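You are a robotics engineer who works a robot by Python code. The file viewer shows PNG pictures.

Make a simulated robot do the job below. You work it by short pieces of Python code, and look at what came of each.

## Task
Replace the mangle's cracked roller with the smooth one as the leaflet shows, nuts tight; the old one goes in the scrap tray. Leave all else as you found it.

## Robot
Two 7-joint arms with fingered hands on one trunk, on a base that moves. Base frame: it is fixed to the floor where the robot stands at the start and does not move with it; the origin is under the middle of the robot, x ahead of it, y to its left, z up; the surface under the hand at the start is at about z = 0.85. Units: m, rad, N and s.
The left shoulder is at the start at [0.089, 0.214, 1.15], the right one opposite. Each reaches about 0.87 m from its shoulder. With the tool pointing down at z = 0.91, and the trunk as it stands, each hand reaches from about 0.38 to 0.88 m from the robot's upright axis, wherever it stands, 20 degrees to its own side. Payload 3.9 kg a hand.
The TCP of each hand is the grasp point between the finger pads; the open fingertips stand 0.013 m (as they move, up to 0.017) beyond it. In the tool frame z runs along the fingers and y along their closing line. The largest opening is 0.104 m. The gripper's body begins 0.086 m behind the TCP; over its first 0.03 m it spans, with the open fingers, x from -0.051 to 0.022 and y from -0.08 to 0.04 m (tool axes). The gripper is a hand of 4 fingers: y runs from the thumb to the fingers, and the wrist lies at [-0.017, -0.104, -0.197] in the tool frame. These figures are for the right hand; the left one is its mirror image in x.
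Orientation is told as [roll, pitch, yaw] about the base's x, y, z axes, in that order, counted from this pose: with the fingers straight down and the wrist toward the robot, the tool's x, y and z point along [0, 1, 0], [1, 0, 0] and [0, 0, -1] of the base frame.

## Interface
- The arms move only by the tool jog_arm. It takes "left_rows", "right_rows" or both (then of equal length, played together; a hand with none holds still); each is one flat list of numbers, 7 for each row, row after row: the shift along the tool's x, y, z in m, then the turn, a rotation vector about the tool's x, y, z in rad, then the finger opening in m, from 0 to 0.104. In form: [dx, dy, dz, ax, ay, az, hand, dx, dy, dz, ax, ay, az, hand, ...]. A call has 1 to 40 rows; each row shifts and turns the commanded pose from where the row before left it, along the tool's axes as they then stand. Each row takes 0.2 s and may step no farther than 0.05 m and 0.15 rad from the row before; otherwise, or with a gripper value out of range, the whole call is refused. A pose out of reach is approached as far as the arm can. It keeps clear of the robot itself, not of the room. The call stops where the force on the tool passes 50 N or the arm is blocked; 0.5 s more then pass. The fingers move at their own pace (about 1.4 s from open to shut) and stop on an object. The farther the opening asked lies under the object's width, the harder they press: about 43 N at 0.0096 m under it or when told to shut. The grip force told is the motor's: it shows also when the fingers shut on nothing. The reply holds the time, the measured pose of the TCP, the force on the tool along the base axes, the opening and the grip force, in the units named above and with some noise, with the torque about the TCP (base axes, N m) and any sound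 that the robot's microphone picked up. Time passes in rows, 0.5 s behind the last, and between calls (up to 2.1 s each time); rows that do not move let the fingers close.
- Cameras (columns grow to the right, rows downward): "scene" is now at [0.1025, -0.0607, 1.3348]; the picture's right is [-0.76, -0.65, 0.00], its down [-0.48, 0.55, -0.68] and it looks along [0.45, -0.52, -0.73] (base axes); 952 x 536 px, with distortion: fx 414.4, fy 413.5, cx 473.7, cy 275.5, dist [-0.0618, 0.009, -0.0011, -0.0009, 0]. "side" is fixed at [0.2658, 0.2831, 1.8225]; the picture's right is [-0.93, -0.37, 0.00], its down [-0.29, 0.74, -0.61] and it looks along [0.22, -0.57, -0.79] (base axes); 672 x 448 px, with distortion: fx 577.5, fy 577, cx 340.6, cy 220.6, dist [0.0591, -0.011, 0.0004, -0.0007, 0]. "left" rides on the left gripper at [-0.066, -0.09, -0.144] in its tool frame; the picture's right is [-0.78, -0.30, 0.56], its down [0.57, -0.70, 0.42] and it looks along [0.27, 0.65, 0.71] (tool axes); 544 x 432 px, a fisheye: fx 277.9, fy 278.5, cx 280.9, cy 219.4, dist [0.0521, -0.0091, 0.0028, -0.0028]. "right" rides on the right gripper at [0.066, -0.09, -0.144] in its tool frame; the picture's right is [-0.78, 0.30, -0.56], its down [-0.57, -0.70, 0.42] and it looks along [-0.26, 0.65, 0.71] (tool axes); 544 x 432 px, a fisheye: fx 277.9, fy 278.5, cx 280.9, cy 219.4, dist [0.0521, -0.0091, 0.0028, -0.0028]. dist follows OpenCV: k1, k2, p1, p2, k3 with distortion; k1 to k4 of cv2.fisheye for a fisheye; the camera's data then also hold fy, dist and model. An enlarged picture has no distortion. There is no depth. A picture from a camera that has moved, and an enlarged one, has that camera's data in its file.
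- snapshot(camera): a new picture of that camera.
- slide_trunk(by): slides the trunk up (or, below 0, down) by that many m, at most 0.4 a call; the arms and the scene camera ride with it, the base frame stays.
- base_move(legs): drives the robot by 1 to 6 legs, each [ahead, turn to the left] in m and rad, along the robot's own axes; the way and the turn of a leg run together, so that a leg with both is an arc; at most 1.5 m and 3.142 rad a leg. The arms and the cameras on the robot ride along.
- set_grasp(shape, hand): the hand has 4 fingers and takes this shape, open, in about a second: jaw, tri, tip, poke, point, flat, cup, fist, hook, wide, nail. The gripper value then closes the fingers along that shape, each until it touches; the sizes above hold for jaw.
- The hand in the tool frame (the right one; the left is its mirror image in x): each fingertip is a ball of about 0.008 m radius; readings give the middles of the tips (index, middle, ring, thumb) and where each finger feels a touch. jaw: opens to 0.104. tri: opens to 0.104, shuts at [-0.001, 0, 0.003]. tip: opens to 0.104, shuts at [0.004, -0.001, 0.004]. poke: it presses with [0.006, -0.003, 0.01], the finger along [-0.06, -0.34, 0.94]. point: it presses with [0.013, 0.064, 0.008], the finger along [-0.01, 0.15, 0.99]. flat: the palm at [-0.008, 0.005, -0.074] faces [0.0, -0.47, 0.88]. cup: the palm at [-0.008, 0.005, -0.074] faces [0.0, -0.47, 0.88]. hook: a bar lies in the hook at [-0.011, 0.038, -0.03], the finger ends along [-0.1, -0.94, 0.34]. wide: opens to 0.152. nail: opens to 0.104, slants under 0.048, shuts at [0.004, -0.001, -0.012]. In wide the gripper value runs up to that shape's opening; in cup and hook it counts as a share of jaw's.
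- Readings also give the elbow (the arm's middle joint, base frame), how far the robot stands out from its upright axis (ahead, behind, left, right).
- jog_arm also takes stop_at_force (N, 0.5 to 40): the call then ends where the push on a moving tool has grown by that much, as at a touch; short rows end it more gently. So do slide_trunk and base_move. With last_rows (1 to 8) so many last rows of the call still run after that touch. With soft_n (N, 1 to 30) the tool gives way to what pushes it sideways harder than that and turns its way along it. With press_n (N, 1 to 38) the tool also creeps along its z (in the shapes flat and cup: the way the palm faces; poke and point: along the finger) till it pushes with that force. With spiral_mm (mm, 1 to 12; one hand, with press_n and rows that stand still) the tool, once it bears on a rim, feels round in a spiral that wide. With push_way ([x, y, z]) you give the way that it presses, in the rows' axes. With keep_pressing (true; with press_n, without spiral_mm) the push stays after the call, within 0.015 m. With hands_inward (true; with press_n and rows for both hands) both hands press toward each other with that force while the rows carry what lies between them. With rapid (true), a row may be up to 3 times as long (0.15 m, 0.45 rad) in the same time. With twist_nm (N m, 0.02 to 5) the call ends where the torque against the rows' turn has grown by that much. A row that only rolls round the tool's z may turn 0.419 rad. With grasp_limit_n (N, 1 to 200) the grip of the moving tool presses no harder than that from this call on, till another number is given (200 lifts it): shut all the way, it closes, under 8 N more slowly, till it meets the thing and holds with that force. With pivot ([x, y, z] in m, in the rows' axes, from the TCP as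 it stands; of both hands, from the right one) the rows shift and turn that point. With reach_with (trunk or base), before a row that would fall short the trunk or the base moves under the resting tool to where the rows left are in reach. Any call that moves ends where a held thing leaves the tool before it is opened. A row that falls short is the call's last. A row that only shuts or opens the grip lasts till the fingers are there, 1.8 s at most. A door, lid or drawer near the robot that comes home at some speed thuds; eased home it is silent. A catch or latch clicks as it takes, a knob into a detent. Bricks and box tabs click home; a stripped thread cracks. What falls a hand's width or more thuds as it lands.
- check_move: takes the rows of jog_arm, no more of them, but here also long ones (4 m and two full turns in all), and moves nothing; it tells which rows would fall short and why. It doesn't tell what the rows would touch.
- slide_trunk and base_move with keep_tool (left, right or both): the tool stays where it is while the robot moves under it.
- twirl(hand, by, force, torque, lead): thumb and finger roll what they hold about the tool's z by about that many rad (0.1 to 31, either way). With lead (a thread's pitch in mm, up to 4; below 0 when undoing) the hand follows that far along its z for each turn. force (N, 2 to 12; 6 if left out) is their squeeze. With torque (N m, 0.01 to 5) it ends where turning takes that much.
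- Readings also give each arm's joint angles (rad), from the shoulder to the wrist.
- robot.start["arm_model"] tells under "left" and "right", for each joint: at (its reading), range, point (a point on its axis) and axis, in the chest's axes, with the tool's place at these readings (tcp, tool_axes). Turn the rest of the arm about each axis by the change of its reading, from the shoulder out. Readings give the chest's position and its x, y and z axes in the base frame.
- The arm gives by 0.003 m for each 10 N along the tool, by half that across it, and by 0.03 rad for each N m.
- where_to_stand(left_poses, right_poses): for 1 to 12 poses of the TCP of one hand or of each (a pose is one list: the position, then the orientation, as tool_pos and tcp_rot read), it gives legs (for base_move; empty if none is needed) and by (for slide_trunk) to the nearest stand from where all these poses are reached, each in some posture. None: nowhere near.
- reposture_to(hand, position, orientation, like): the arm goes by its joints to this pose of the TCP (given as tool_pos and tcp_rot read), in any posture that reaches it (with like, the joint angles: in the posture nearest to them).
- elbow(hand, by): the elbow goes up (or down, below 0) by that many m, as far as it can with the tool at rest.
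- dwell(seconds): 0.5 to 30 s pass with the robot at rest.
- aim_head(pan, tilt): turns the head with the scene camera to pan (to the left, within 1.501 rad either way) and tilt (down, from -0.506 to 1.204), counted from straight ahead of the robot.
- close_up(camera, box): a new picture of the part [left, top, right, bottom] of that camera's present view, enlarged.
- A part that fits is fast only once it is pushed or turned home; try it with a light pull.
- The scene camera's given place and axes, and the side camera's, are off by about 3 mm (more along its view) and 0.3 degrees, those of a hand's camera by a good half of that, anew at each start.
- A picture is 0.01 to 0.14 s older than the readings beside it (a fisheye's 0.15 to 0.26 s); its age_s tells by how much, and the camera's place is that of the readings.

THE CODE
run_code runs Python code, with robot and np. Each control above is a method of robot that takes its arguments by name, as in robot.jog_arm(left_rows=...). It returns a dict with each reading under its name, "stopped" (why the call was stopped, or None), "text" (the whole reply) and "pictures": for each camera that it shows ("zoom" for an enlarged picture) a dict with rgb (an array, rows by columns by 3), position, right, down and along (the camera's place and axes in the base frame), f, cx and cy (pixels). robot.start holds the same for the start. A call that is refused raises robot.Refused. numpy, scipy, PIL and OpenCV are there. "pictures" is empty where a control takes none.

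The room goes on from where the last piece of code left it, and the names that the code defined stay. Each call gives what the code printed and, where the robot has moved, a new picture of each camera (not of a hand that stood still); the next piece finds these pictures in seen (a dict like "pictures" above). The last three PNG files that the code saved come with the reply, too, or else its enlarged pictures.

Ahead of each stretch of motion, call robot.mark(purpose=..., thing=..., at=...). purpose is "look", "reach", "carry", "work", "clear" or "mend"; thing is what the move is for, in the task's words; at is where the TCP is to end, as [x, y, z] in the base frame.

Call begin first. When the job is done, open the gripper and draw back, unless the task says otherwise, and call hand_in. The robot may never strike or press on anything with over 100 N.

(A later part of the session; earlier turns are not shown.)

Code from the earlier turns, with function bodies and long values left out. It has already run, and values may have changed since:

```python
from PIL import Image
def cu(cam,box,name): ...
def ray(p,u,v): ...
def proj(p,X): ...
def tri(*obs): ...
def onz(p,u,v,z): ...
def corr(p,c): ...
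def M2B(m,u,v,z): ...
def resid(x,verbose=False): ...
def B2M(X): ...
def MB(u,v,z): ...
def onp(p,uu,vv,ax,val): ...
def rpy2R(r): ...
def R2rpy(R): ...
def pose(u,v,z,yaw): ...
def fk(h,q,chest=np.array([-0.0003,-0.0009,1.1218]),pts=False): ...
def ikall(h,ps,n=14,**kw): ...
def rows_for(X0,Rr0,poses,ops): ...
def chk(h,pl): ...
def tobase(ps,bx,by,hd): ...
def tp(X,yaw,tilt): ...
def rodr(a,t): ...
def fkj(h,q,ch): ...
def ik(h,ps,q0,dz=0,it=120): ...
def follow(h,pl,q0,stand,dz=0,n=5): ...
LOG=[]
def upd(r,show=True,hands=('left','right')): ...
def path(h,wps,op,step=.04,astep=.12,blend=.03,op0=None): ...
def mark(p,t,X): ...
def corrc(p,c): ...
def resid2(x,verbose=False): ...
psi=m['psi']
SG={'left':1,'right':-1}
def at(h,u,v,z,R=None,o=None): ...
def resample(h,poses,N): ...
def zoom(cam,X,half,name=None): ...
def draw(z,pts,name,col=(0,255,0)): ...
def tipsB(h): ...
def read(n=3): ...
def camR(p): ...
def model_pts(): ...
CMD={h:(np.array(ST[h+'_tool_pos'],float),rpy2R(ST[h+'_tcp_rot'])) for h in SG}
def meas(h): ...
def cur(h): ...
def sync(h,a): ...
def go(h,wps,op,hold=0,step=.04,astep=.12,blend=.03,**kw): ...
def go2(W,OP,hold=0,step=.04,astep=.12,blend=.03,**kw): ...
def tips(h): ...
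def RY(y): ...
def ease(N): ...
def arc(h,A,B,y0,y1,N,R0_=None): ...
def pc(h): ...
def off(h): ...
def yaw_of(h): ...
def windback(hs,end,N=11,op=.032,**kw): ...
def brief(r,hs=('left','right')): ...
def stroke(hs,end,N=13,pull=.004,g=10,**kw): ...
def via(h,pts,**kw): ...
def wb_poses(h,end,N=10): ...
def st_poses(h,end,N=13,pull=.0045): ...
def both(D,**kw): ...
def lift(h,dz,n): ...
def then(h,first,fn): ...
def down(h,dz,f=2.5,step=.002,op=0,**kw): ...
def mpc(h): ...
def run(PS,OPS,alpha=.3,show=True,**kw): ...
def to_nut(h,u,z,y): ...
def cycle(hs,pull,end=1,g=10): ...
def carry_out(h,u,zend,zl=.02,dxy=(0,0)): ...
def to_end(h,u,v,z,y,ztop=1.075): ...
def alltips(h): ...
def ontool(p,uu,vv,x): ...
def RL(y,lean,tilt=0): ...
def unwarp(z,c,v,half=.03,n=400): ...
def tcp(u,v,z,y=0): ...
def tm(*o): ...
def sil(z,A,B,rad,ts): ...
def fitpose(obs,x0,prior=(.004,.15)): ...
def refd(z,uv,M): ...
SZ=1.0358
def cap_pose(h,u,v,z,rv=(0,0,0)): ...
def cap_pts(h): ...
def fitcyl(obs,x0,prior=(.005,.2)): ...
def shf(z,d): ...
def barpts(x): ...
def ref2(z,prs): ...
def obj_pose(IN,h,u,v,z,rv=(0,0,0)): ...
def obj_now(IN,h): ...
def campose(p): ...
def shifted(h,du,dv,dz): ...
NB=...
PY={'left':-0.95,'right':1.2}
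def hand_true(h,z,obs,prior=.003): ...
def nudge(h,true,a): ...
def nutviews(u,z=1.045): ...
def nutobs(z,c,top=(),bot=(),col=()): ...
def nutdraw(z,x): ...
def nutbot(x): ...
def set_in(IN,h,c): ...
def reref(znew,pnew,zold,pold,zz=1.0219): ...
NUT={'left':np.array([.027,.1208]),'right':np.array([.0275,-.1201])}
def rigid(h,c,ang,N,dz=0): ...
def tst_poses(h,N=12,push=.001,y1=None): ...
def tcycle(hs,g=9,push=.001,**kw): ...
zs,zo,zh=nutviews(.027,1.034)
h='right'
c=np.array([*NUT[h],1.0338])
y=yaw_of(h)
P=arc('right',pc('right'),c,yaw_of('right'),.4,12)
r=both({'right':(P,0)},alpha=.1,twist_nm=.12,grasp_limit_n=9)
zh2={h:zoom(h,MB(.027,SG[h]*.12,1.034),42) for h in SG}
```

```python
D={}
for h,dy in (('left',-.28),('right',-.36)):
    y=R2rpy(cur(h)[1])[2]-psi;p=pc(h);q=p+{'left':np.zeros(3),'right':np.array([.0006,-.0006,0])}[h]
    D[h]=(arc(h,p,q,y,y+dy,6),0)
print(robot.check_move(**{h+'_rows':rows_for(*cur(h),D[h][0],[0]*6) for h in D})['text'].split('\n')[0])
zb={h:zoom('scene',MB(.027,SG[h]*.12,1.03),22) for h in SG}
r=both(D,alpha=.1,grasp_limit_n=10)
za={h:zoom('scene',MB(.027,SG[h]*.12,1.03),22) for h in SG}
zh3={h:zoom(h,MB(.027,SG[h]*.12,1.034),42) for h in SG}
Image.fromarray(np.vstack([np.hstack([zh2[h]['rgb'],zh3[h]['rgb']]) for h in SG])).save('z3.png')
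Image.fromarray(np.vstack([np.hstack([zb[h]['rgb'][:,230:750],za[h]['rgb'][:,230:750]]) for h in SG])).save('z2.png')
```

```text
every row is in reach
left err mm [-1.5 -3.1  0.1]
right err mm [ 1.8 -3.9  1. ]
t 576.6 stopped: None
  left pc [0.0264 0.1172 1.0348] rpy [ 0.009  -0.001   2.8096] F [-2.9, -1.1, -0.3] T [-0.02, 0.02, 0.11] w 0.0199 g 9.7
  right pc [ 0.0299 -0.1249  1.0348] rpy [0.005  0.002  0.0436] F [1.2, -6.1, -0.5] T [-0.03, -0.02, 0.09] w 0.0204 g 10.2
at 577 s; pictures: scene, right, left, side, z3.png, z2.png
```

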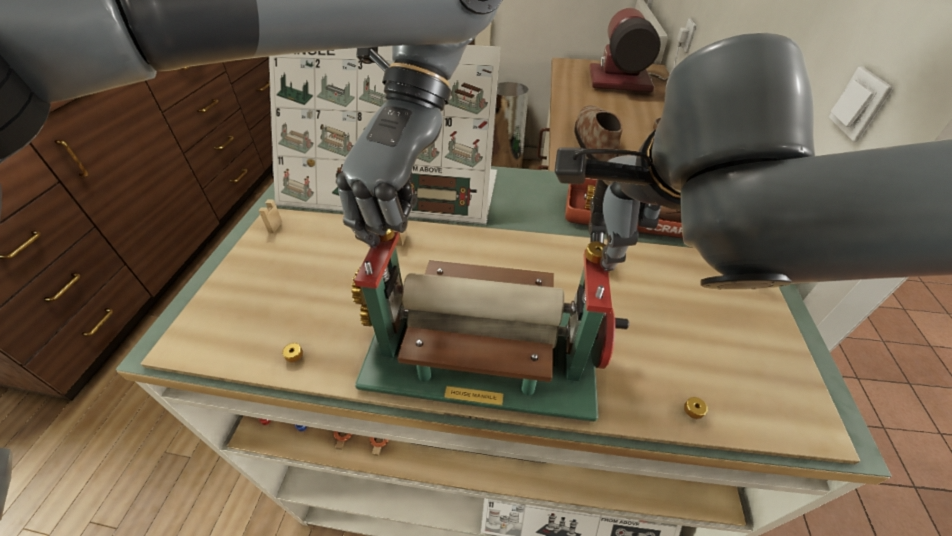

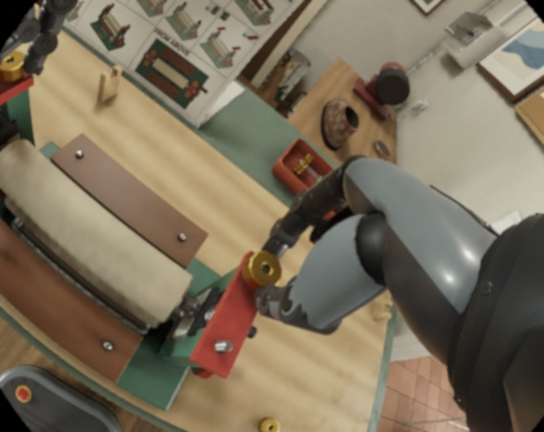

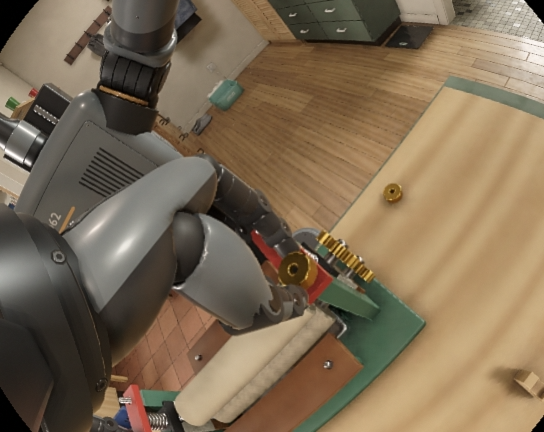

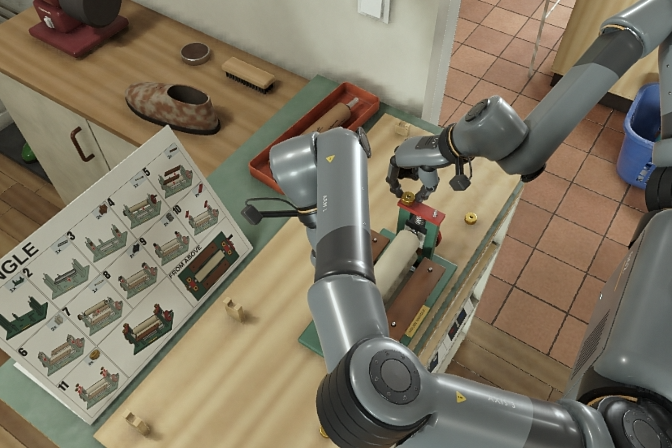

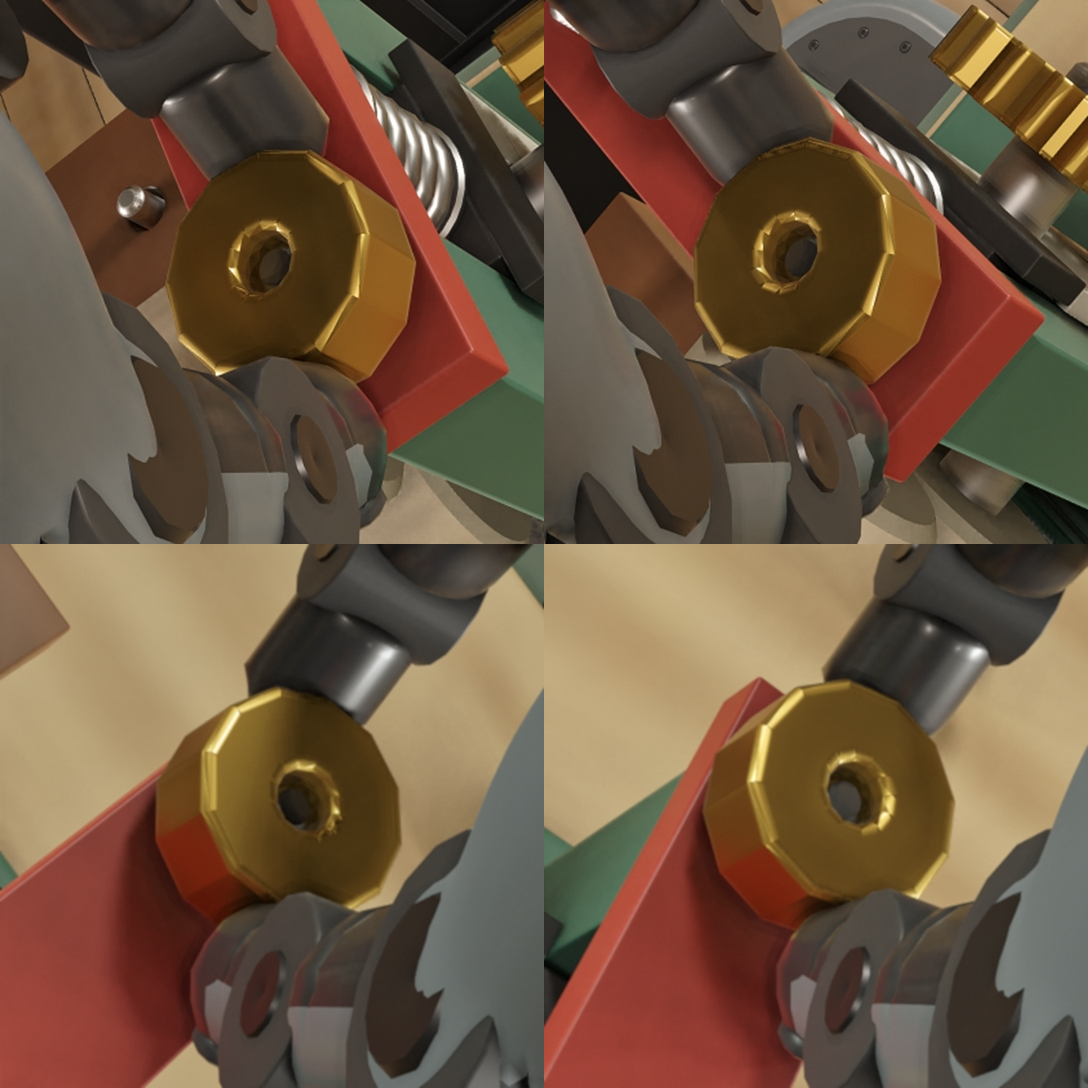

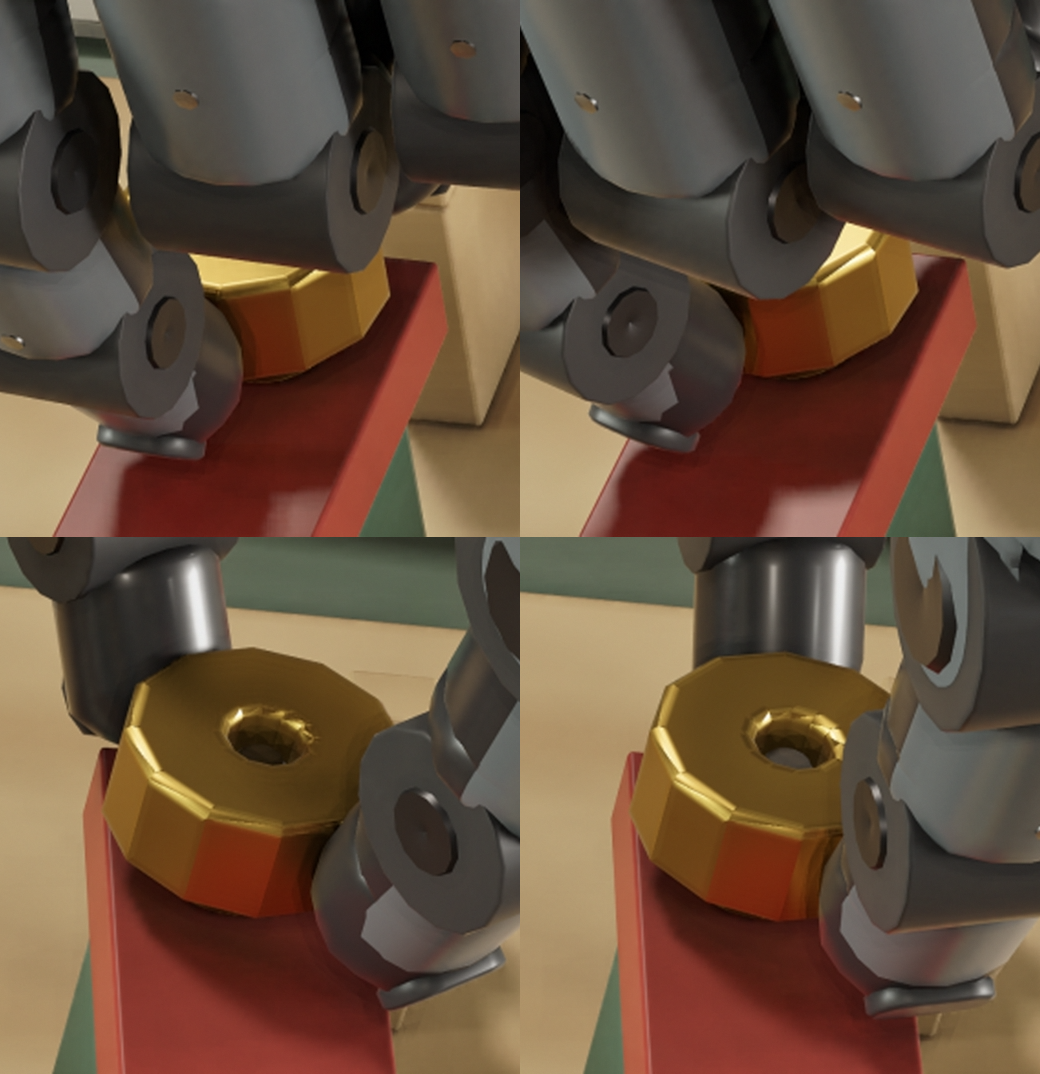

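```python
import re
seenT=set()
for i,t in enumerate(LOG):
    if not t: continue
    m_=re.search(r'time: ([\d.]+)',t)
    if not m_ or m_.group(1) in seenT: continue
    seenT.add(m_.group(1));T=float(m_.group(1))
    if T>175: break
    g=lambda k:(re.search(k+r': (.*)',t) or [0,''])[1]
    extra=[ln for ln in t.split('\n') if ln and not ln.startswith(('time','left','right','trunk','robot x','stands','chest','head'))]
    print(T,'R',g('right_tcp_rot'),g('right_wrist_torque'),g('right_grasp_force'),'L',g('left_tcp_rot'),g('left_wrist_torque'),g('left_grasp_force'),extra)
```

```text
5.6 R [0.0, -0.001, 0.0] [-0.01, 0.01, 0.0] 0.2 L [0.004, 0.0, -1.571] [-0.01, 0.03, -0.02] 0.1 []
6.5 R [0.0, -0.001, 0.0] [0.03, -0.05, -0.04] 0.1 L [0.005, 0.0, -1.571] [-0.01, -0.01, 0.02] 0.2 []
7.4 R [0.0, -0.001, 0.0] [-0.01, 0.0, 0.0] 0.0 L [0.004, 0.0, -1.571] [-0.03, -0.02, 0.05] 0.1 []
10.6 R [-0.001, 0.0, 1.568] [0.02, -0.02, 0.0] 0.0 L [0.005, 0.0, -1.571] [-0.02, -0.02, 0.02] 0.1 []
21.1 R [-0.001, 0.003, 1.412] [-0.01, 0.01, 0.01] 0.1 L [0.001, -0.001, -1.731] [-0.04, 0.02, -0.05] 0.2 []
22.7 R [-0.001, 0.003, 1.412] [-0.01, -0.03, 0.02] 0.1 L [0.001, -0.001, -1.731] [0.01, -0.03, -0.02] 0.1 []
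24.2 R [0.0, 0.002, 1.364] [0.0, 0.0, 0.01] 0.0 L [-0.005, 0.001, -1.784] [-0.02, -0.02, 0.0] 0.1 []
25.7 R [0.001, 0.001, 1.355] [0.01, -0.02, -0.01] 0.2 L [0.004, 0.003, -1.781] [-0.03, -0.01, 0.02] 0.1 []
88.8 R [-0.022, -0.011, -2.307] [-0.01, 0.02, 0.02] 0.3 L [0.004, 0.003, -1.781] [0.0, -0.01, 0.0] 0.0 ['fingers rolled: -7.854', 'strokes: 7']
90.5 R [-0.022, -0.011, -2.307] [-0.02, 0.0, 0.01] 0.0 L [0.004, 0.003, -1.781] [0.0, -0.01, 0.03] 14.2 []
91.2 R [-0.022, -0.011, -2.307] [-0.02, 0.01, -0.01] 0.0 L [0.005, 0.002, -1.735] [-0.04, 0.0, -0.01] 14.0 []
92.0 R [-0.022, -0.011, -2.307] [-0.04, 0.03, 0.0] 0.0 L [0.002, 0.0, -1.687] [0.02, 0.04, 0.01] 13.9 []
92.9 R [-0.022, -0.011, -2.307] [0.04, -0.02, 0.01] 0.1 L [0.002, -0.001, -1.614] [0.04, -0.02, -0.02] 10.4 []
93.6 R [-0.022, -0.011, -2.307] [0.01, -0.02, -0.01] 0.0 L [0.001, 0.0, -1.52] [0.0, -0.04, -0.05] 13.8 []
94.6 R [-0.022, -0.011, -2.307] [0.01, -0.02, 0.02] 0.2 L [0.004, 0.004, -1.11] [0.01, 0.01, -0.02] 13.7 []
99.1 R [0.007, 0.003, 0.991] [-0.02, 0.01, 0.02] 0.0 L [0.002, 0.002, 2.668] [0.0, 0.04, 0.03] 0.0 []
104.4 R [-0.003, -0.008, -2.789] [-0.02, 0.01, -0.03] 4.3 L [0.002, 0.0, -1.109] [0.02, 0.0, -0.06] 10.2 []
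109.1 R [0.006, 0.001, 0.991] [0.0, 0.02, 0.01] 0.0 L [0.001, 0.001, 2.669] [0.0, 0.0, 0.01] 0.0 []
113.1 R [-0.012, -0.017, -2.789] [0.0, 0.02, -0.02] 10.4 L [0.001, 0.0, -1.11] [0.03, -0.02, -0.08] 10.2 []
117.0 R [0.011, 0.003, 0.984] [-0.03, 0.0, 0.01] 0.1 L [-0.001, 0.001, 2.664] [0.02, 0.0, -0.01] 0.1 []
121.1 R [-0.009, -0.013, -2.797] [0.02, 0.04, -0.06] 10.2 L [-0.003, 0.001, -1.11] [-0.02, -0.02, -0.08] 9.7 []
124.8 R [0.009, 0.006, 0.982] [0.01, -0.02, 0.0] 0.2 L [0.0, 0.003, 2.661] [0.01, 0.0, 0.01] 0.0 []
129.0 R [-0.007, -0.012, -2.791] [0.05, 0.03, -0.05] 9.7 L [-0.001, -0.005, -1.115] [0.01, -0.02, -0.07] 9.9 []
133.6 R [0.01, 0.002, 0.985] [0.0, 0.0, -0.01] 0.2 L [0.003, 0.002, 2.665] [-0.01, -0.02, 0.01] 0.1 []
138.3 R [-0.002, -0.009, -2.799] [-0.03, 0.02, -0.03] 9.9 L [-0.002, -0.004, -1.115] [0.0, 0.02, -0.06] 10.4 []
141.9 R [0.004, -0.001, 0.989] [-0.01, 0.0, 0.02] 0.0 L [0.001, -0.003, 2.667] [-0.02, -0.02, -0.01] 0.1 []
146.3 R [-0.005, -0.007, -2.798] [-0.01, 0.05, -0.06] 10.1 L [-0.001, 0.004, -1.111] [-0.01, 0.0, -0.01] 10.2 []
150.9 R [0.009, 0.001, 0.986] [-0.01, 0.03, 0.02] 0.1 L [0.0, -0.002, 2.663] [-0.03, 0.0, 0.0] 0.2 []
155.4 R [-0.002, -0.005, -2.792] [0.01, 0.03, -0.02] 9.7 L [-0.003, -0.002, -1.117] [-0.02, 0.02, -0.06] 10.3 []
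160.5 R [0.007, 0.002, 1.357] [-0.02, 0.01, 0.02] 4.4 L [-0.004, -0.003, 2.668] [-0.02, 0.01, 0.0] 0.0 []
162.3 R [0.007, 0.002, 1.358] [0.01, -0.01, -0.02] 5.3 L [-0.004, -0.003, 2.668] [0.01, 0.02, -0.03] 0.1 ["stopped in row 7 (right hand): the force on the tool changed by as much as was asked; the commanded pose now lies on the row's line, as far along as the tool got"]
166.9 R [-0.004, 0.002, 0.989] [0.03, 0.01, -0.01] 0.0 L [-0.009, 0.002, -1.111] [-0.01, -0.03, -0.04] 10.0 []
171.1 R [0.001, 0.001, -2.794] [-0.02, -0.06, 0.04] 12.3 L [-0.006, 0.0, -1.111] [-0.02, 0.0, -0.03] 9.7 []
at 577 s; pictures: none, as the robot has not moved
```

```python
seenT=set()
for t in LOG[-70:]:
    if not t: continue
    g=lambda k:(re.search(k+r': (.*)',t) or [0,''])[1]
    if g('time') in seenT: continue
    seenT.add(g('time'));print(g('time'),g('robot x, y, heading'),g('chest position'),g('chest axes')[:28],g('head pan, tilt'))
print(seen['scene']['position'],seen['scene']['along'])
z1=zoom('scene',MB(-.027,.12,1.03),22);z2=zoom('scene',MB(-.027,-.12,1.03),22)
Image.fromarray(np.vstack([draw(z1,[MB(-.027,.12,SZ)],None),draw(z2,[MB(-.027,-.12,SZ)],None)])).save('z1.png')
```

```text
458.6 [-0.0658, -0.1972, -0.161] [-0.0644, -0.1958, 1.1254] [[0.9875, -0.1575, -0.0003], [0.099, 0.798]
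459.9 [-0.0658, -0.1972, -0.161] [-0.0644, -0.1955, 1.1262] [[0.9875, -0.1575, -0.0004], [0.099, 0.798]
462.3 [-0.0658, -0.1972, -0.161] [-0.0642, -0.1955, 1.1262] [[0.9875, -0.1575, -0.0009], [0.099, 0.798]
463.5 [-0.0658, -0.1972, -0.161] [-0.0644, -0.1953, 1.1263] [[0.9875, -0.1575, -0.0007], [0.099, 0.798]
466.6 [-0.0658, -0.1972, -0.161] [-0.0647, -0.1957, 1.1262] [[0.9875, -0.1575, 0.0], [0. [0.099, 0.798]
469.0 [-0.0658, -0.1972, -0.161] [-0.0648, -0.1957, 1.1262] [[0.9875, -0.1575, 0.0001],  [0.099, 0.798]
471.8 [-0.0658, -0.1972, -0.161] [-0.0645, -0.1957, 1.1262] [[0.9875, -0.1576, -0.0002], [0.099, 0.798]
475.2 [-0.0658, -0.1972, -0.161] [-0.0657, -0.1957, 1.1247] [[0.9875, -0.1575, -0.0002], [0.099, 0.798]
476.5 [-0.0658, -0.1972, -0.161] [-0.0656, -0.1957, 1.1247] [[0.9875, -0.1575, -0.0003], [0.099, 0.798]
478.7 [-0.0658, -0.1972, -0.161] [-0.0654, -0.1957, 1.1247] [[0.9875, -0.1574, -0.0004], [0.099, 0.798]
482.4 [-0.0658, -0.1972, -0.161] [-0.065, -0.1961, 1.1243] [[0.9875, -0.1576, -0.0001], [0.099, 0.798]
484.6 [-0.0658, -0.1972, -0.161] [-0.0647, -0.1962, 1.1243] [[0.9875, -0.1576, -0.0005], [0.099, 0.798]
489.1 [-0.0658, -0.1972, -0.161] [-0.0646, -0.1961, 1.1243] [[0.9875, -0.1576, -0.0004], [0.099, 0.798]
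492.9 [-0.0658, -0.1972, -0.161] [-0.0631, -0.1955, 1.1269] [[0.9875, -0.1576, -0.0005], [0.099, 0.798]
496.8 [-0.0658, -0.1972, -0.161] [-0.0636, -0.1964, 1.124] [[0.9875, -0.1579, -0.0009], [0.099, 0.798]
500.5 [-0.0658, -0.1972, -0.161] [-0.0647, -0.1951, 1.1249] [[0.9875, -0.1575, 0.0], [0. [0.099, 0.798]
504.4 [-0.0658, -0.1972, -0.161] [-0.0623, -0.1963, 1.1252] [[0.9875, -0.1577, -0.0011], [0.099, 0.798]
508.2 [-0.0658, -0.1972, -0.161] [-0.0645, -0.1963, 1.1255] [[0.9875, -0.1575, -0.0005], [0.099, 0.798]
511.8 [-0.0657, -0.1972, -0.161] [-0.0636, -0.1974, 1.1241] [[0.9875, -0.1576, -0.001],  [0.099, 0.798]
516.5 [-0.0658, -0.1972, -0.161] [-0.0637, -0.1957, 1.1251] [[0.9875, -0.1576, -0.0006], [0.099, 0.798]
520.2 [-0.0657, -0.1972, -0.161] [-0.0639, -0.1954, 1.1251] [[0.9875, -0.1574, -0.0003], [0.099, 0.798]
524.0 [-0.0658, -0.1972, -0.161] [-0.0641, -0.1952, 1.1246] [[0.9875, -0.1575, -0.0002], [0.099, 0.798]
528.8 [-0.0658, -0.1972, -0.161] [-0.0651, -0.1957, 1.1256] [[0.9875, -0.1576, 0.0001],  [0.099, 0.798]
532.5 [-0.0658, -0.1972, -0.161] [-0.0643, -0.1948, 1.124] [[0.9875, -0.1576, -0.0006], [0.099, 0.798]
536.5 [-0.0658, -0.1972, -0.161] [-0.0655, -0.1953, 1.1248] [[0.9875, -0.1576, 0.0001],  [0.099, 0.798]
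540.8 [-0.0658, -0.1972, -0.161] [-0.0643, -0.1964, 1.1243] [[0.9875, -0.1576, -0.0004], [0.099, 0.798]
544.6 [-0.0658, -0.1972, -0.161] [-0.0662, -0.1952, 1.1246] [[0.9875, -0.1573, 0.0002],  [0.099, 0.798]
548.6 [-0.0658, -0.1972, -0.161] [-0.0646, -0.1964, 1.1254] [[0.9875, -0.1576, -0.0006], [0.099, 0.798]
552.8 [-0.0658, -0.1972, -0.161] [-0.0654, -0.1955, 1.1245] [[0.9875, -0.1575, 0.0001],  [0.099, 0.798]
557.4 [-0.0658, -0.1972, -0.161] [-0.0641, -0.1958, 1.1242] [[0.9875, -0.1576, -0.0005], [0.099, 0.798]
562.4 [-0.0658, -0.1972, -0.161] [-0.0658, -0.1956, 1.126] [[0.9875, -0.1575, 0.0002],  [0.099, 0.798]
566.8 [-0.0658, -0.1972, -0.161] [-0.0642, -0.1953, 1.126] [[0.9875, -0.1576, -0.0003], [0.099, 0.798]
571.2 [-0.0658, -0.1972, -0.161] [-0.0644, -0.1955, 1.1253] [[0.9875, -0.1574, 0.0], [0. [0.099, 0.798]
575.0 [-0.0658, -0.1972, -0.161] [-0.064, -0.1959, 1.1254] [[0.9875, -0.1576, -0.0005], [0.099, 0.798]
576.6 [-0.0658, -0.1972, -0.161] [-0.0657, -0.1973, 1.1256] [[0.9874, -0.1581, -0.0001], [0.099, 0.798]
[ 0.0649 -0.2103  1.3394] [ 0.6968 -0.0408 -0.7161]
at 577 s; pictures: z1.png
```

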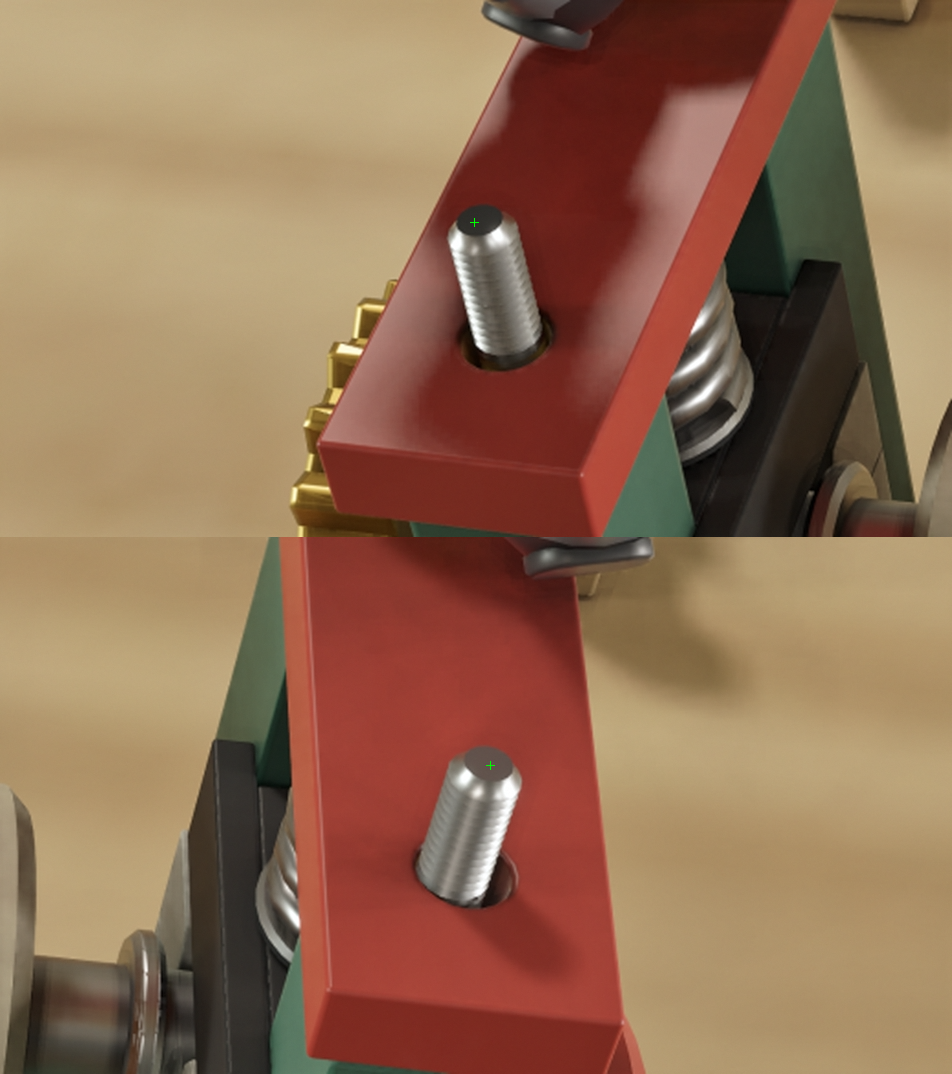

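```python
mark('clear','brass nuts',MB(.027,.12,1.065))
D={}
for h in SG:
    P=[cur(h)]*2+lift(h,.005,1)+lift(h,.016,1)+lift(h,.03,1)
    D[h]=(P,.035)
r=both(D,alpha=.5,show=False);brief(r)
mark('reach','brass nuts',MB(*NB['left','near']))
D={}
for h in SG:
    s=SG[h];u,v=NB[h,'near'][:2];y0={'left':-3.475,'right':.04}[h];y1=PY[h];p=pc(h)
    W=[(p[0]-.005,s*.145,1.075,y0+(y1-y0)*.15),(u*.6,v-s*.03,1.04,y0+(y1-y0)*.65),(u,v,.95,y1),(u,v,.888,y1)]
    P=path(h,[at(h,*w[:3],R=RY(w[3])) for w in W],0,step=.034,astep=.14,blend=.03)[0]
    D[h]=(P+[P[-1]]*2,.035)
print({h:len(D[h][0]) for h in D})
r=both(D,alpha=.3)
zh={h:zoom(h,MB(*NB[h,'near']),45) for h in SG}
Image.fromarray(np.hstack([draw(zh[h],[MB(*NB[h,'near']),alltips(h)[0],alltips(h)[3]],None) for h in SG])).save('z3.png')
zn={h:zoom('scene',MB(*NB[h,'near'])+[0,0,.008],25) for h in SG}
Image.fromarray(np.vstack([draw(zn[h],[MB(*NB[h,'near']),alltips(h)[0],alltips(h)[3]],None) for h in SG])).save('z2.png')
zf={h:zoom('scene',MB(.0,SG[h]*.12,1.03),30) for h in SG}
Image.fromarray(np.vstack([zf[h]['rgb'] for h in SG])).save('z1.png')
```

```text
left turns -4.37 pc [0.0271 0.1199 1.0662] F [-0.2, 0.9, 0.0] Tz -0.01 w 0.0335 g 0.0 
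right turns -4.38 pc [ 0.0278 -0.1203  1.0654] F [0.2, 0.4, 0.1] Tz 0.0 w 0.0375 g 0.1 
{'left': 23, 'right': 14}
left err mm [ 54.2 -95.4 179.9]
right err mm [ 49.9  76.9 170.8]
t 583.4 stopped: None
  left pc [0.0118 0.159  1.0679] rpy [ 0.004   0.006  -2.8434] F [0.3, -0.2, -0.2] T [0.01, -0.03, 0.01] w 0.0335 g 0.0
  right pc [-0.0016 -0.1899  1.0588] rpy [-0.001   0.002   0.5056] F [-0.6, -0.7, -0.1] T [-0.01, -0.01, 0.02] w 0.0375 g 0.0
at 583 s; pictures: scene, right, left, side, z3.png, z2.png, z1.png
```

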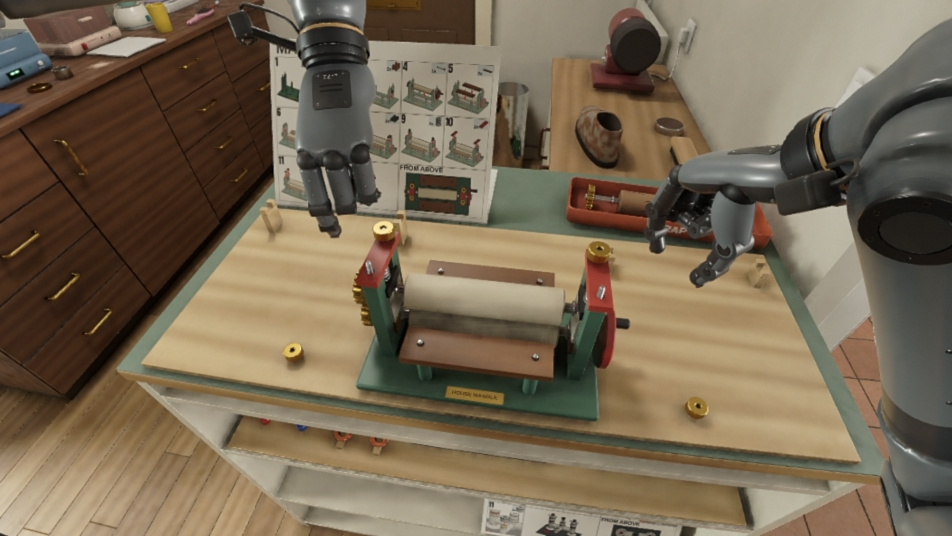

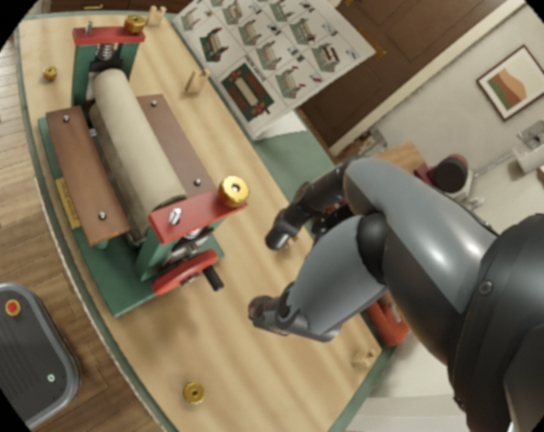

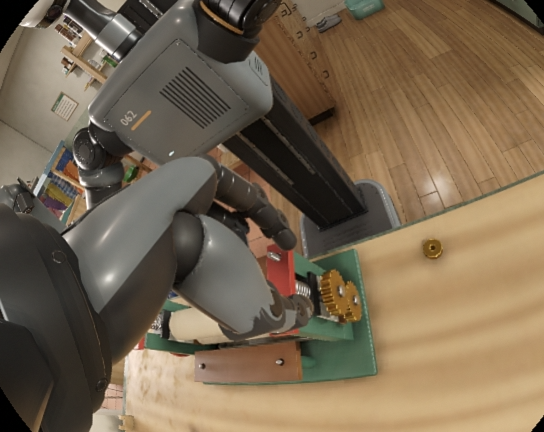

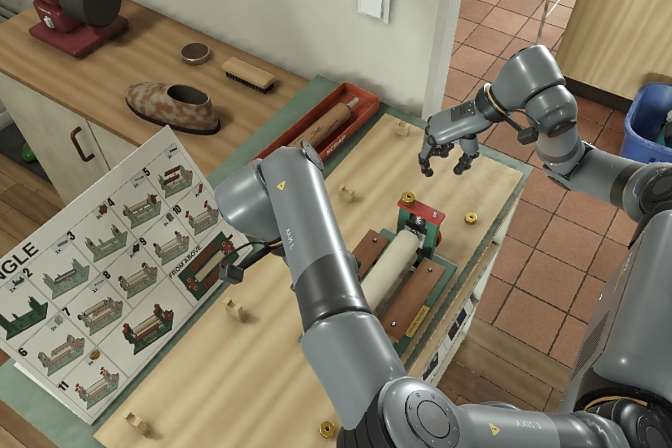

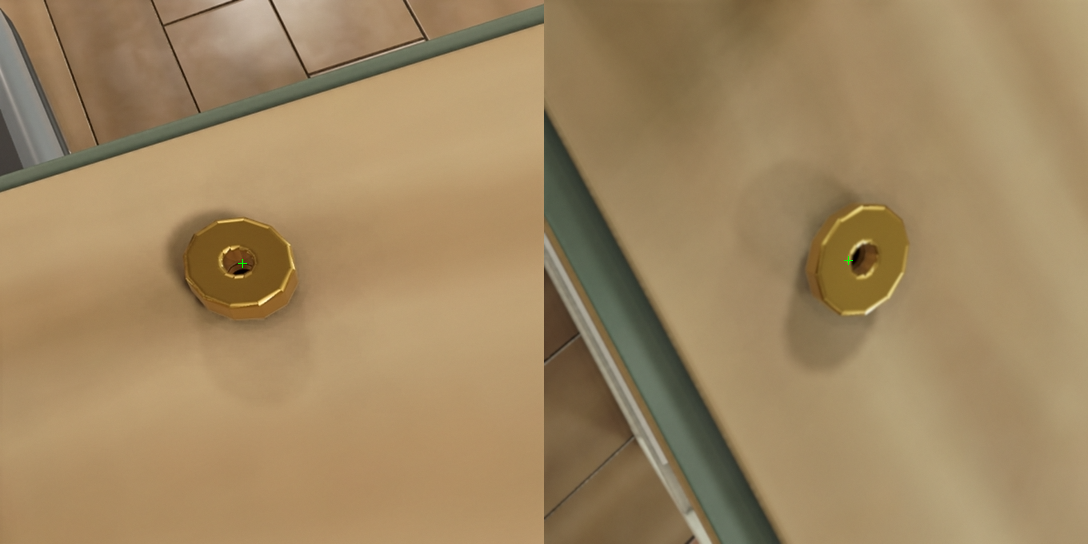

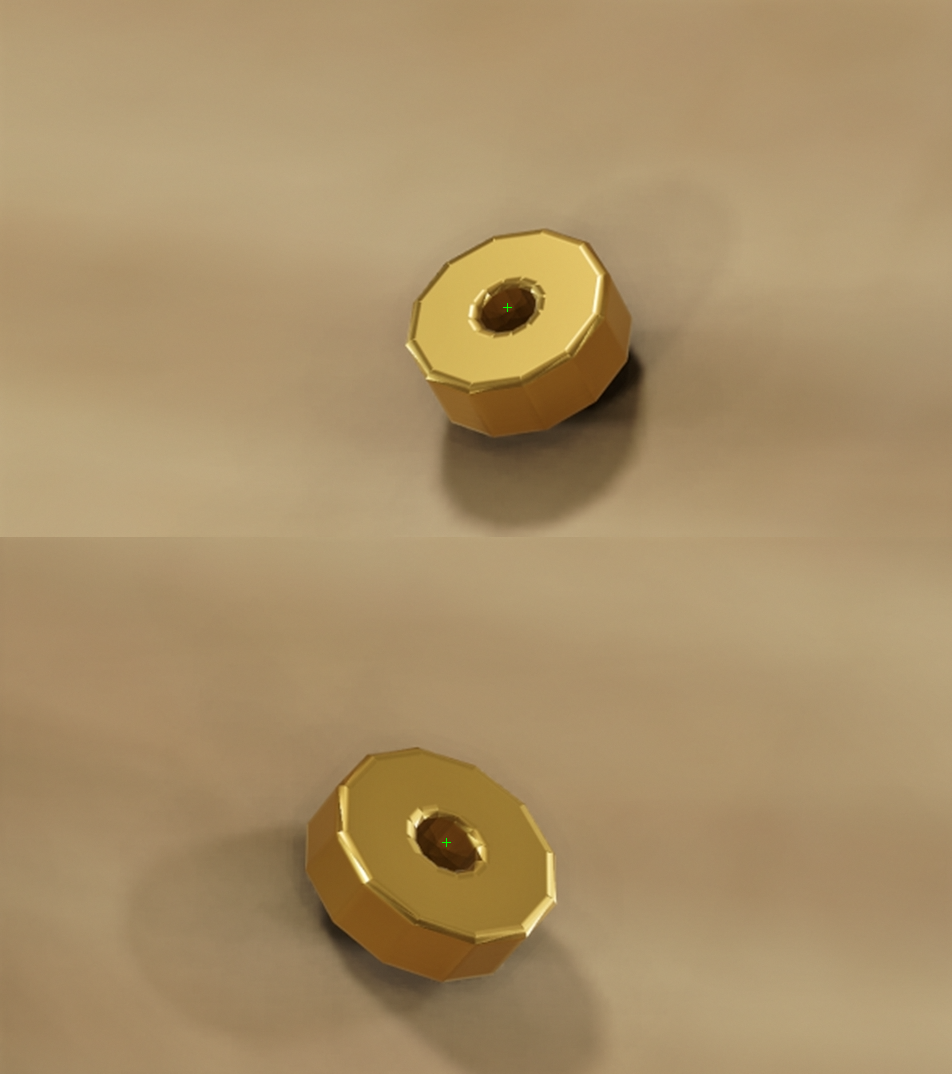

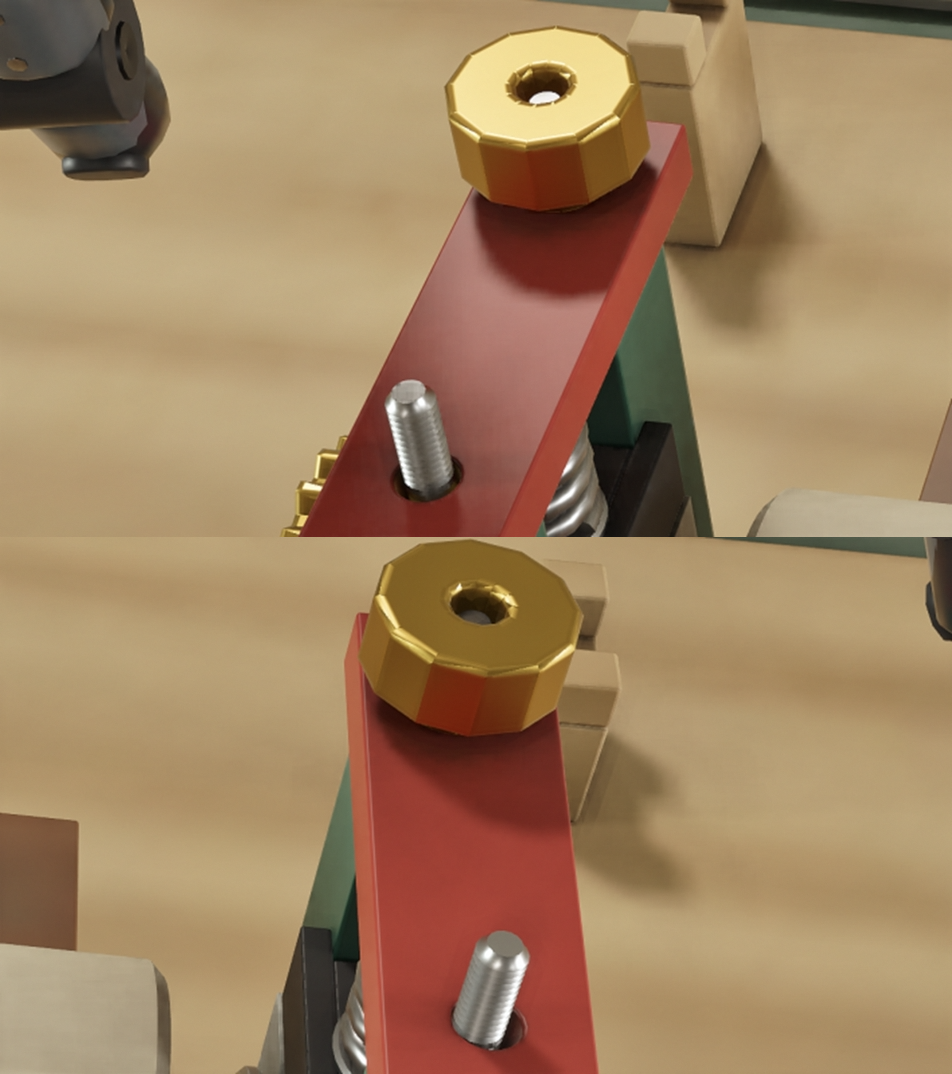

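```python
print(r['text'])
seenT=set()
for t in LOG[-60:]:
    if not t: continue
    g=lambda k:(re.search(k+r': (.*)',t) or [0,''])[1]
    if g('time') in seenT: continue
    seenT.add(g('time'));print(g('time'),g('right_joint angles'),g('right_elbow'),g('right_tcp_rot'))
print([ (j['range']) for j in robot.start['arm_model']['right']['joints']] if 'joints' in robot.start['arm_model']['right'] else robot.start['arm_model']['right'])
```

```text
time: 583.4
left_tool_pos: [0.4313, -0.0927, 1.0709]
left_tcp_rot: [0.004, 0.006, -3.055]
left_wrist_force: [0.3, -0.2, -0.2]
left_wrist_torque: [0.01, -0.03, 0.01]
left_gripper_width: 0.0335
left_grasp_force: 0.0
left_shape: tip
left_fingertips: [[-0.0095, 0.025, 0.0053], [0.0106, -0.0029, -0.0459], [0.0297, -0.0067, -0.0537], [0.0004, -0.0252, 0.0031]]
left_joint angles: [2.072, 1.133, -1.787, 1.607, 2.681, -1.834, -2.066]
left_elbow: [0.2692, 0.1266, 1.3048]
right_tool_pos: [0.3492, -0.4309, 1.0618]
right_tcp_rot: [-0.001, 0.002, 0.294]
right_wrist_force: [-0.6, -0.7, -0.1]
right_wrist_torque: [-0.01, -0.01, 0.02]
right_gripper_width: 0.0375
right_grasp_force: 0.0
right_shape: tip
right_fingertips: [[0.0089, 0.0242, 0.0044], [-0.0099, -0.0046, -0.046], [-0.0299, -0.0071, -0.0547], [-0.0004, -0.0267, 0.0032]]
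right_joint angles: [0.583, 0.714, -0.037, 2.508, 1.066, -2.011, 0.588]
right_elbow: [0.1222, -0.6222, 0.9692]
right hand out of reach, approached as far as the arm can: row 5 (row 5: joint 4, 6 at its end (1 is at the shoulder); short by 0.024 m and 0.122 rad)
left joints allow a turn about the tool's z of: [1.222, -2.793]
right joints allow a turn about the tool's z of: [0.0, -3.665]
trunk travel left (down, up): [-0.578, 0.362]
robot x, y, heading: [-0.0658, -0.1972, -0.161]
stands out: [0.637, 0.235, 0.45, 0.466]
chest position: [-0.0653, -0.1976, 1.1244]
chest axes: [[0.9875, -0.1575, -0.0004], [0.1575, 0.9875, 0.0005], [0.0003, -0.0006, 1.0]]
head pan, tilt: [0.099, 0.798]
475.2 [2.15, 1.496, -1.808, 2.224, 2.189, -0.789, -0.176] [0.0643, -0.6638, 1.296] [0.005, -0.004, 0.988]
476.5 [2.135, 1.51, -1.813, 2.239, 2.178, -0.763, -0.185] [0.0604, -0.6678, 1.2941] [0.005, -0.02, 0.987]
478.7 [2.115, 1.506, -1.824, 2.253, 2.149, -0.735, -0.176] [0.0661, -0.6674, 1.2906] [0.005, -0.02, 0.987]
482.4 [1.923, 0.819, -1.529, 1.613, 2.419, -2.012, -2.433] [0.223, -0.5454, 1.2763] [0.002, -0.001, -2.792]
484.6 [1.922, 0.819, -1.527, 1.613, 2.421, -2.009, -2.426] [0.2236, -0.5445, 1.2715] [0.003, 0.001, -2.796]
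489.1 [2.105, 1.496, -1.812, 2.248, 2.147, -0.75, -0.169] [0.07, -0.6632, 1.2863] [0.009, -0.005, 0.992]
492.9 [1.902, 0.817, -1.515, 1.616, 2.412, -2.012, -2.428] [0.2268, -0.5479, 1.2689] [-0.005, -0.006, -2.791]
496.8 [2.142, 1.491, -1.857, 2.251, 2.154, -0.731, -0.178] [0.0678, -0.6633, 1.2944] [0.008, -0.008, 0.99]
500.5 [1.904, 0.817, -1.513, 1.616, 2.412, -2.012, -2.419] [0.2264, -0.5458, 1.2707] [0.0, -0.002, -2.794]
504.4 [2.15, 1.485, -1.868, 2.246, 2.155, -0.73, -0.178] [0.0662, -0.6604, 1.2956] [0.004, -0.005, 0.989]
508.2 [1.906, 0.817, -1.517, 1.611, 2.414, -2.014, -2.426] [0.2234, -0.5458, 1.2719] [-0.004, -0.006, -2.794]
511.8 [2.136, 1.494, -1.852, 2.253, 2.147, -0.733, -0.173] [0.0681, -0.6652, 1.2935] [0.003, -0.006, 0.989]
516.5 [1.913, 0.817, -1.525, 1.611, 2.416, -2.014, -2.431] [0.2238, -0.545, 1.2705] [0.0, -0.005, -2.792]
520.2 [2.147, 1.491, -1.862, 2.248, 2.159, -0.733, -0.185] [0.0696, -0.6615, 1.2942] [0.003, -0.002, 0.995]
524.0 [1.915, 0.815, -1.525, 1.609, 2.417, -2.012, -2.431] [0.2248, -0.5451, 1.2708] [-0.002, -0.005, -2.791]
528.8 [2.162, 1.484, -1.881, 2.246, 2.159, -0.726, -0.185] [0.0684, -0.6615, 1.2972] [0.002, -0.001, 0.991]
532.5 [1.904, 0.819, -1.517, 1.614, 2.409, -2.012, -2.431] [0.2188, -0.5454, 1.271] [-0.003, -0.002, -2.789]
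536.5 [2.138, 1.492, -1.857, 2.253, 2.143, -0.728, -0.175] [0.0689, -0.6648, 1.2931] [0.0, -0.006, 0.99]
540.8 [1.909, 0.817, -1.522, 1.606, 2.412, -2.014, -2.433] [0.2232, -0.5451, 1.2685] [-0.004, -0.004, -2.797]
544.6 [2.157, 1.489, -1.874, 2.248, 2.161, -0.726, -0.176] [0.0669, -0.6622, 1.2968] [0.01, -0.006, 0.985]
548.6 [1.908, 0.815, -1.517, 1.609, 2.412, -2.009, -2.428] [0.222, -0.5451, 1.2715] [-0.008, -0.002, -2.793]
552.8 [2.171, 1.484, -1.888, 2.246, 2.164, -0.723, -0.188] [0.0654, -0.6608, 1.2974] [-0.001, -0.006, 0.992]
557.4 [1.904, 0.817, -1.515, 1.614, 2.41, -2.016, -2.424] [0.2236, -0.544, 1.273] [0.001, -0.004, -2.791]
562.4 [2.149, 1.484, -1.869, 2.244, 2.154, -0.73, -0.183] [0.0689, -0.662, 1.293] [0.0, 0.0, 0.994]
566.8 [1.904, 0.82, -1.515, 1.618, 2.407, -2.011, -2.426] [0.2244, -0.5439, 1.2703] [0.0, -0.001, -2.791]
571.2 [2.042, 1.452, -1.749, 2.157, 2.314, -0.826, -0.475] [0.0827, -0.6627, 1.2878] [0.001, -0.004, 1.186]
575.0 [2.271, 1.496, -2.037, 2.487, 1.347, -0.859, 1.183] [0.0571, -0.6567, 1.3073] [0.006, 0.0, 0.194]
576.6 [2.32, 1.388, -2.042, 2.499, 1.302, -1.073, 1.623] [0.0752, -0.6409, 1.3241] [0.005, 0.002, -0.168]
579.5 [2.377, 1.4, -1.99, 2.473, 1.424, -1.108, 1.56] [0.065, -0.6388, 1.3318] [0.005, 0.002, -0.167]
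583.4 [0.583, 0.714, -0.037, 2.508, 1.066, -2.011, 0.588] [0.1222, -0.6222, 0.9692] [-0.001, 0.002, 0.294]
{'at': [0.47805, 1.50779, 0.60528, 1.85947, 1.57289, -2.00591, 0.38048], 'range': [[-1.15192, 2.96706], [-0.40143, 2.56563], [-2.56563, 2.56563], [0.03491, 2.51327], [-2.86234, 2.86234], [-2.00713, 2.00713], [-3.00197, 3.00197]], 'point': [[0.0698, -0.1533, 0.0001], [0.0793, -0.2222, 0.0023], [0.0934, -0.3077, 0.0002], [0.141, -0.5056, 0.0211], [0.1954, -0.4966, 0.1198], [0.3107, -0.4756, 0.329], [0.3438, -0.4756, 0.2851]], 'axis': [[-0.0001, -0.9553, 0.2957], [-0.8878, -0.136, -0.4397], [0.1634, -0.9863, -0.0248], [-0.859, -0.1546, 0.4882], [0.4187, 0.3369, 0.8433], [0.2966, -0.9285, 0.2237], [0.6019, -0.0001, -0.7985]], 'slides': [False, False, False, False, False, False, False], 'tcp': [0.4152, -0.4588, 0.1325], 'tool_axes': [[0.0, 1.0, -0.0001], [1.0, 0.0, 0.0002], [0.0002, -0.0001, -1.0]]}
at 583 s; pictures: none, as the robot has not moved
```

```python
for h in SG: sync(h,1)
mark('mend','right elbow back up after a joint limit',meas('right')[0])
r=upd(robot.elbow(hand='right',by=.33));print(r['text'])
```

```text
t 583.8 stopped: None
  left uvz [0.0106 0.1551 1.0709] rpy [ 0.004   0.006  -2.8434] F [-0.7, -0.3, 0.5] T [0.01, -0.03, -0.03] w 0.0335 g 0.1
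  right uvz [ 0.0013 -0.1923  1.062 ] rpy [-0.003   0.002   0.5036] F [-0.2, -0.5, -0.8] T [0.0, -0.02, -0.01] w 0.0375 g 0.0
  | right hand out of reach, approached as far as the arm can: row 1
time: 583.8
left_tool_pos: [0.4312, -0.0924, 1.0709]
left_tcp_rot: [0.004, 0.006, -3.055]
left_wrist_force: [-0.7, -0.3, 0.5]
left_wrist_torque: [0.01, -0.03, -0.03]
left_gripper_width: 0.0335
left_grasp_force: 0.1
left_shape: tip
left_fingertips: [[-0.0095, 0.025, 0.0053], [0.0106, -0.0029, -0.0459], [0.0297, -0.0067, -0.0537], [0.0004, -0.0252, 0.0031]]
left_joint angles: [2.072, 1.133, -1.787, 1.607, 2.681, -1.834, -2.066]
left_elbow: [0.2692, 0.1266, 1.3048]
right_tool_pos: [0.3491, -0.4301, 1.062]
right_tcp_rot: [-0.003, 0.002, 0.292]
right_wrist_force: [-0.2, -0.5, -0.8]
right_wrist_torque: [0.0, -0.02, -0.01]
right_gripper_width: 0.0375
right_grasp_force: 0.0
right_shape: tip
right_fingertips: [[0.0089, 0.0242, 0.0044], [-0.0099, -0.0046, -0.046], [-0.0299, -0.0071, -0.0547], [-0.0004, -0.0267, 0.0032]]
right_joint angles: [0.583, 0.714, -0.037, 2.51, 1.066, -2.011, 0.59]
right_elbow: [0.1224, -0.624, 0.9629]
right hand out of reach, approached as far as the arm can: row 1
trunk travel left (down, up): [-0.578, 0.362]
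robot x, y, heading: [-0.0658, -0.1972, -0.161]
stands out: [0.636, 0.235, 0.45, 0.466]
chest position: [-0.0656, -0.1972, 1.1244]
chest axes: [[0.9875, -0.1576, -0.0001], [0.1576, 0.9875, 0.0002], [0.0001, -0.0002, 1.0]]
head pan, tilt: [0.099, 0.798]
at 584 s; pictures: scene, side
```

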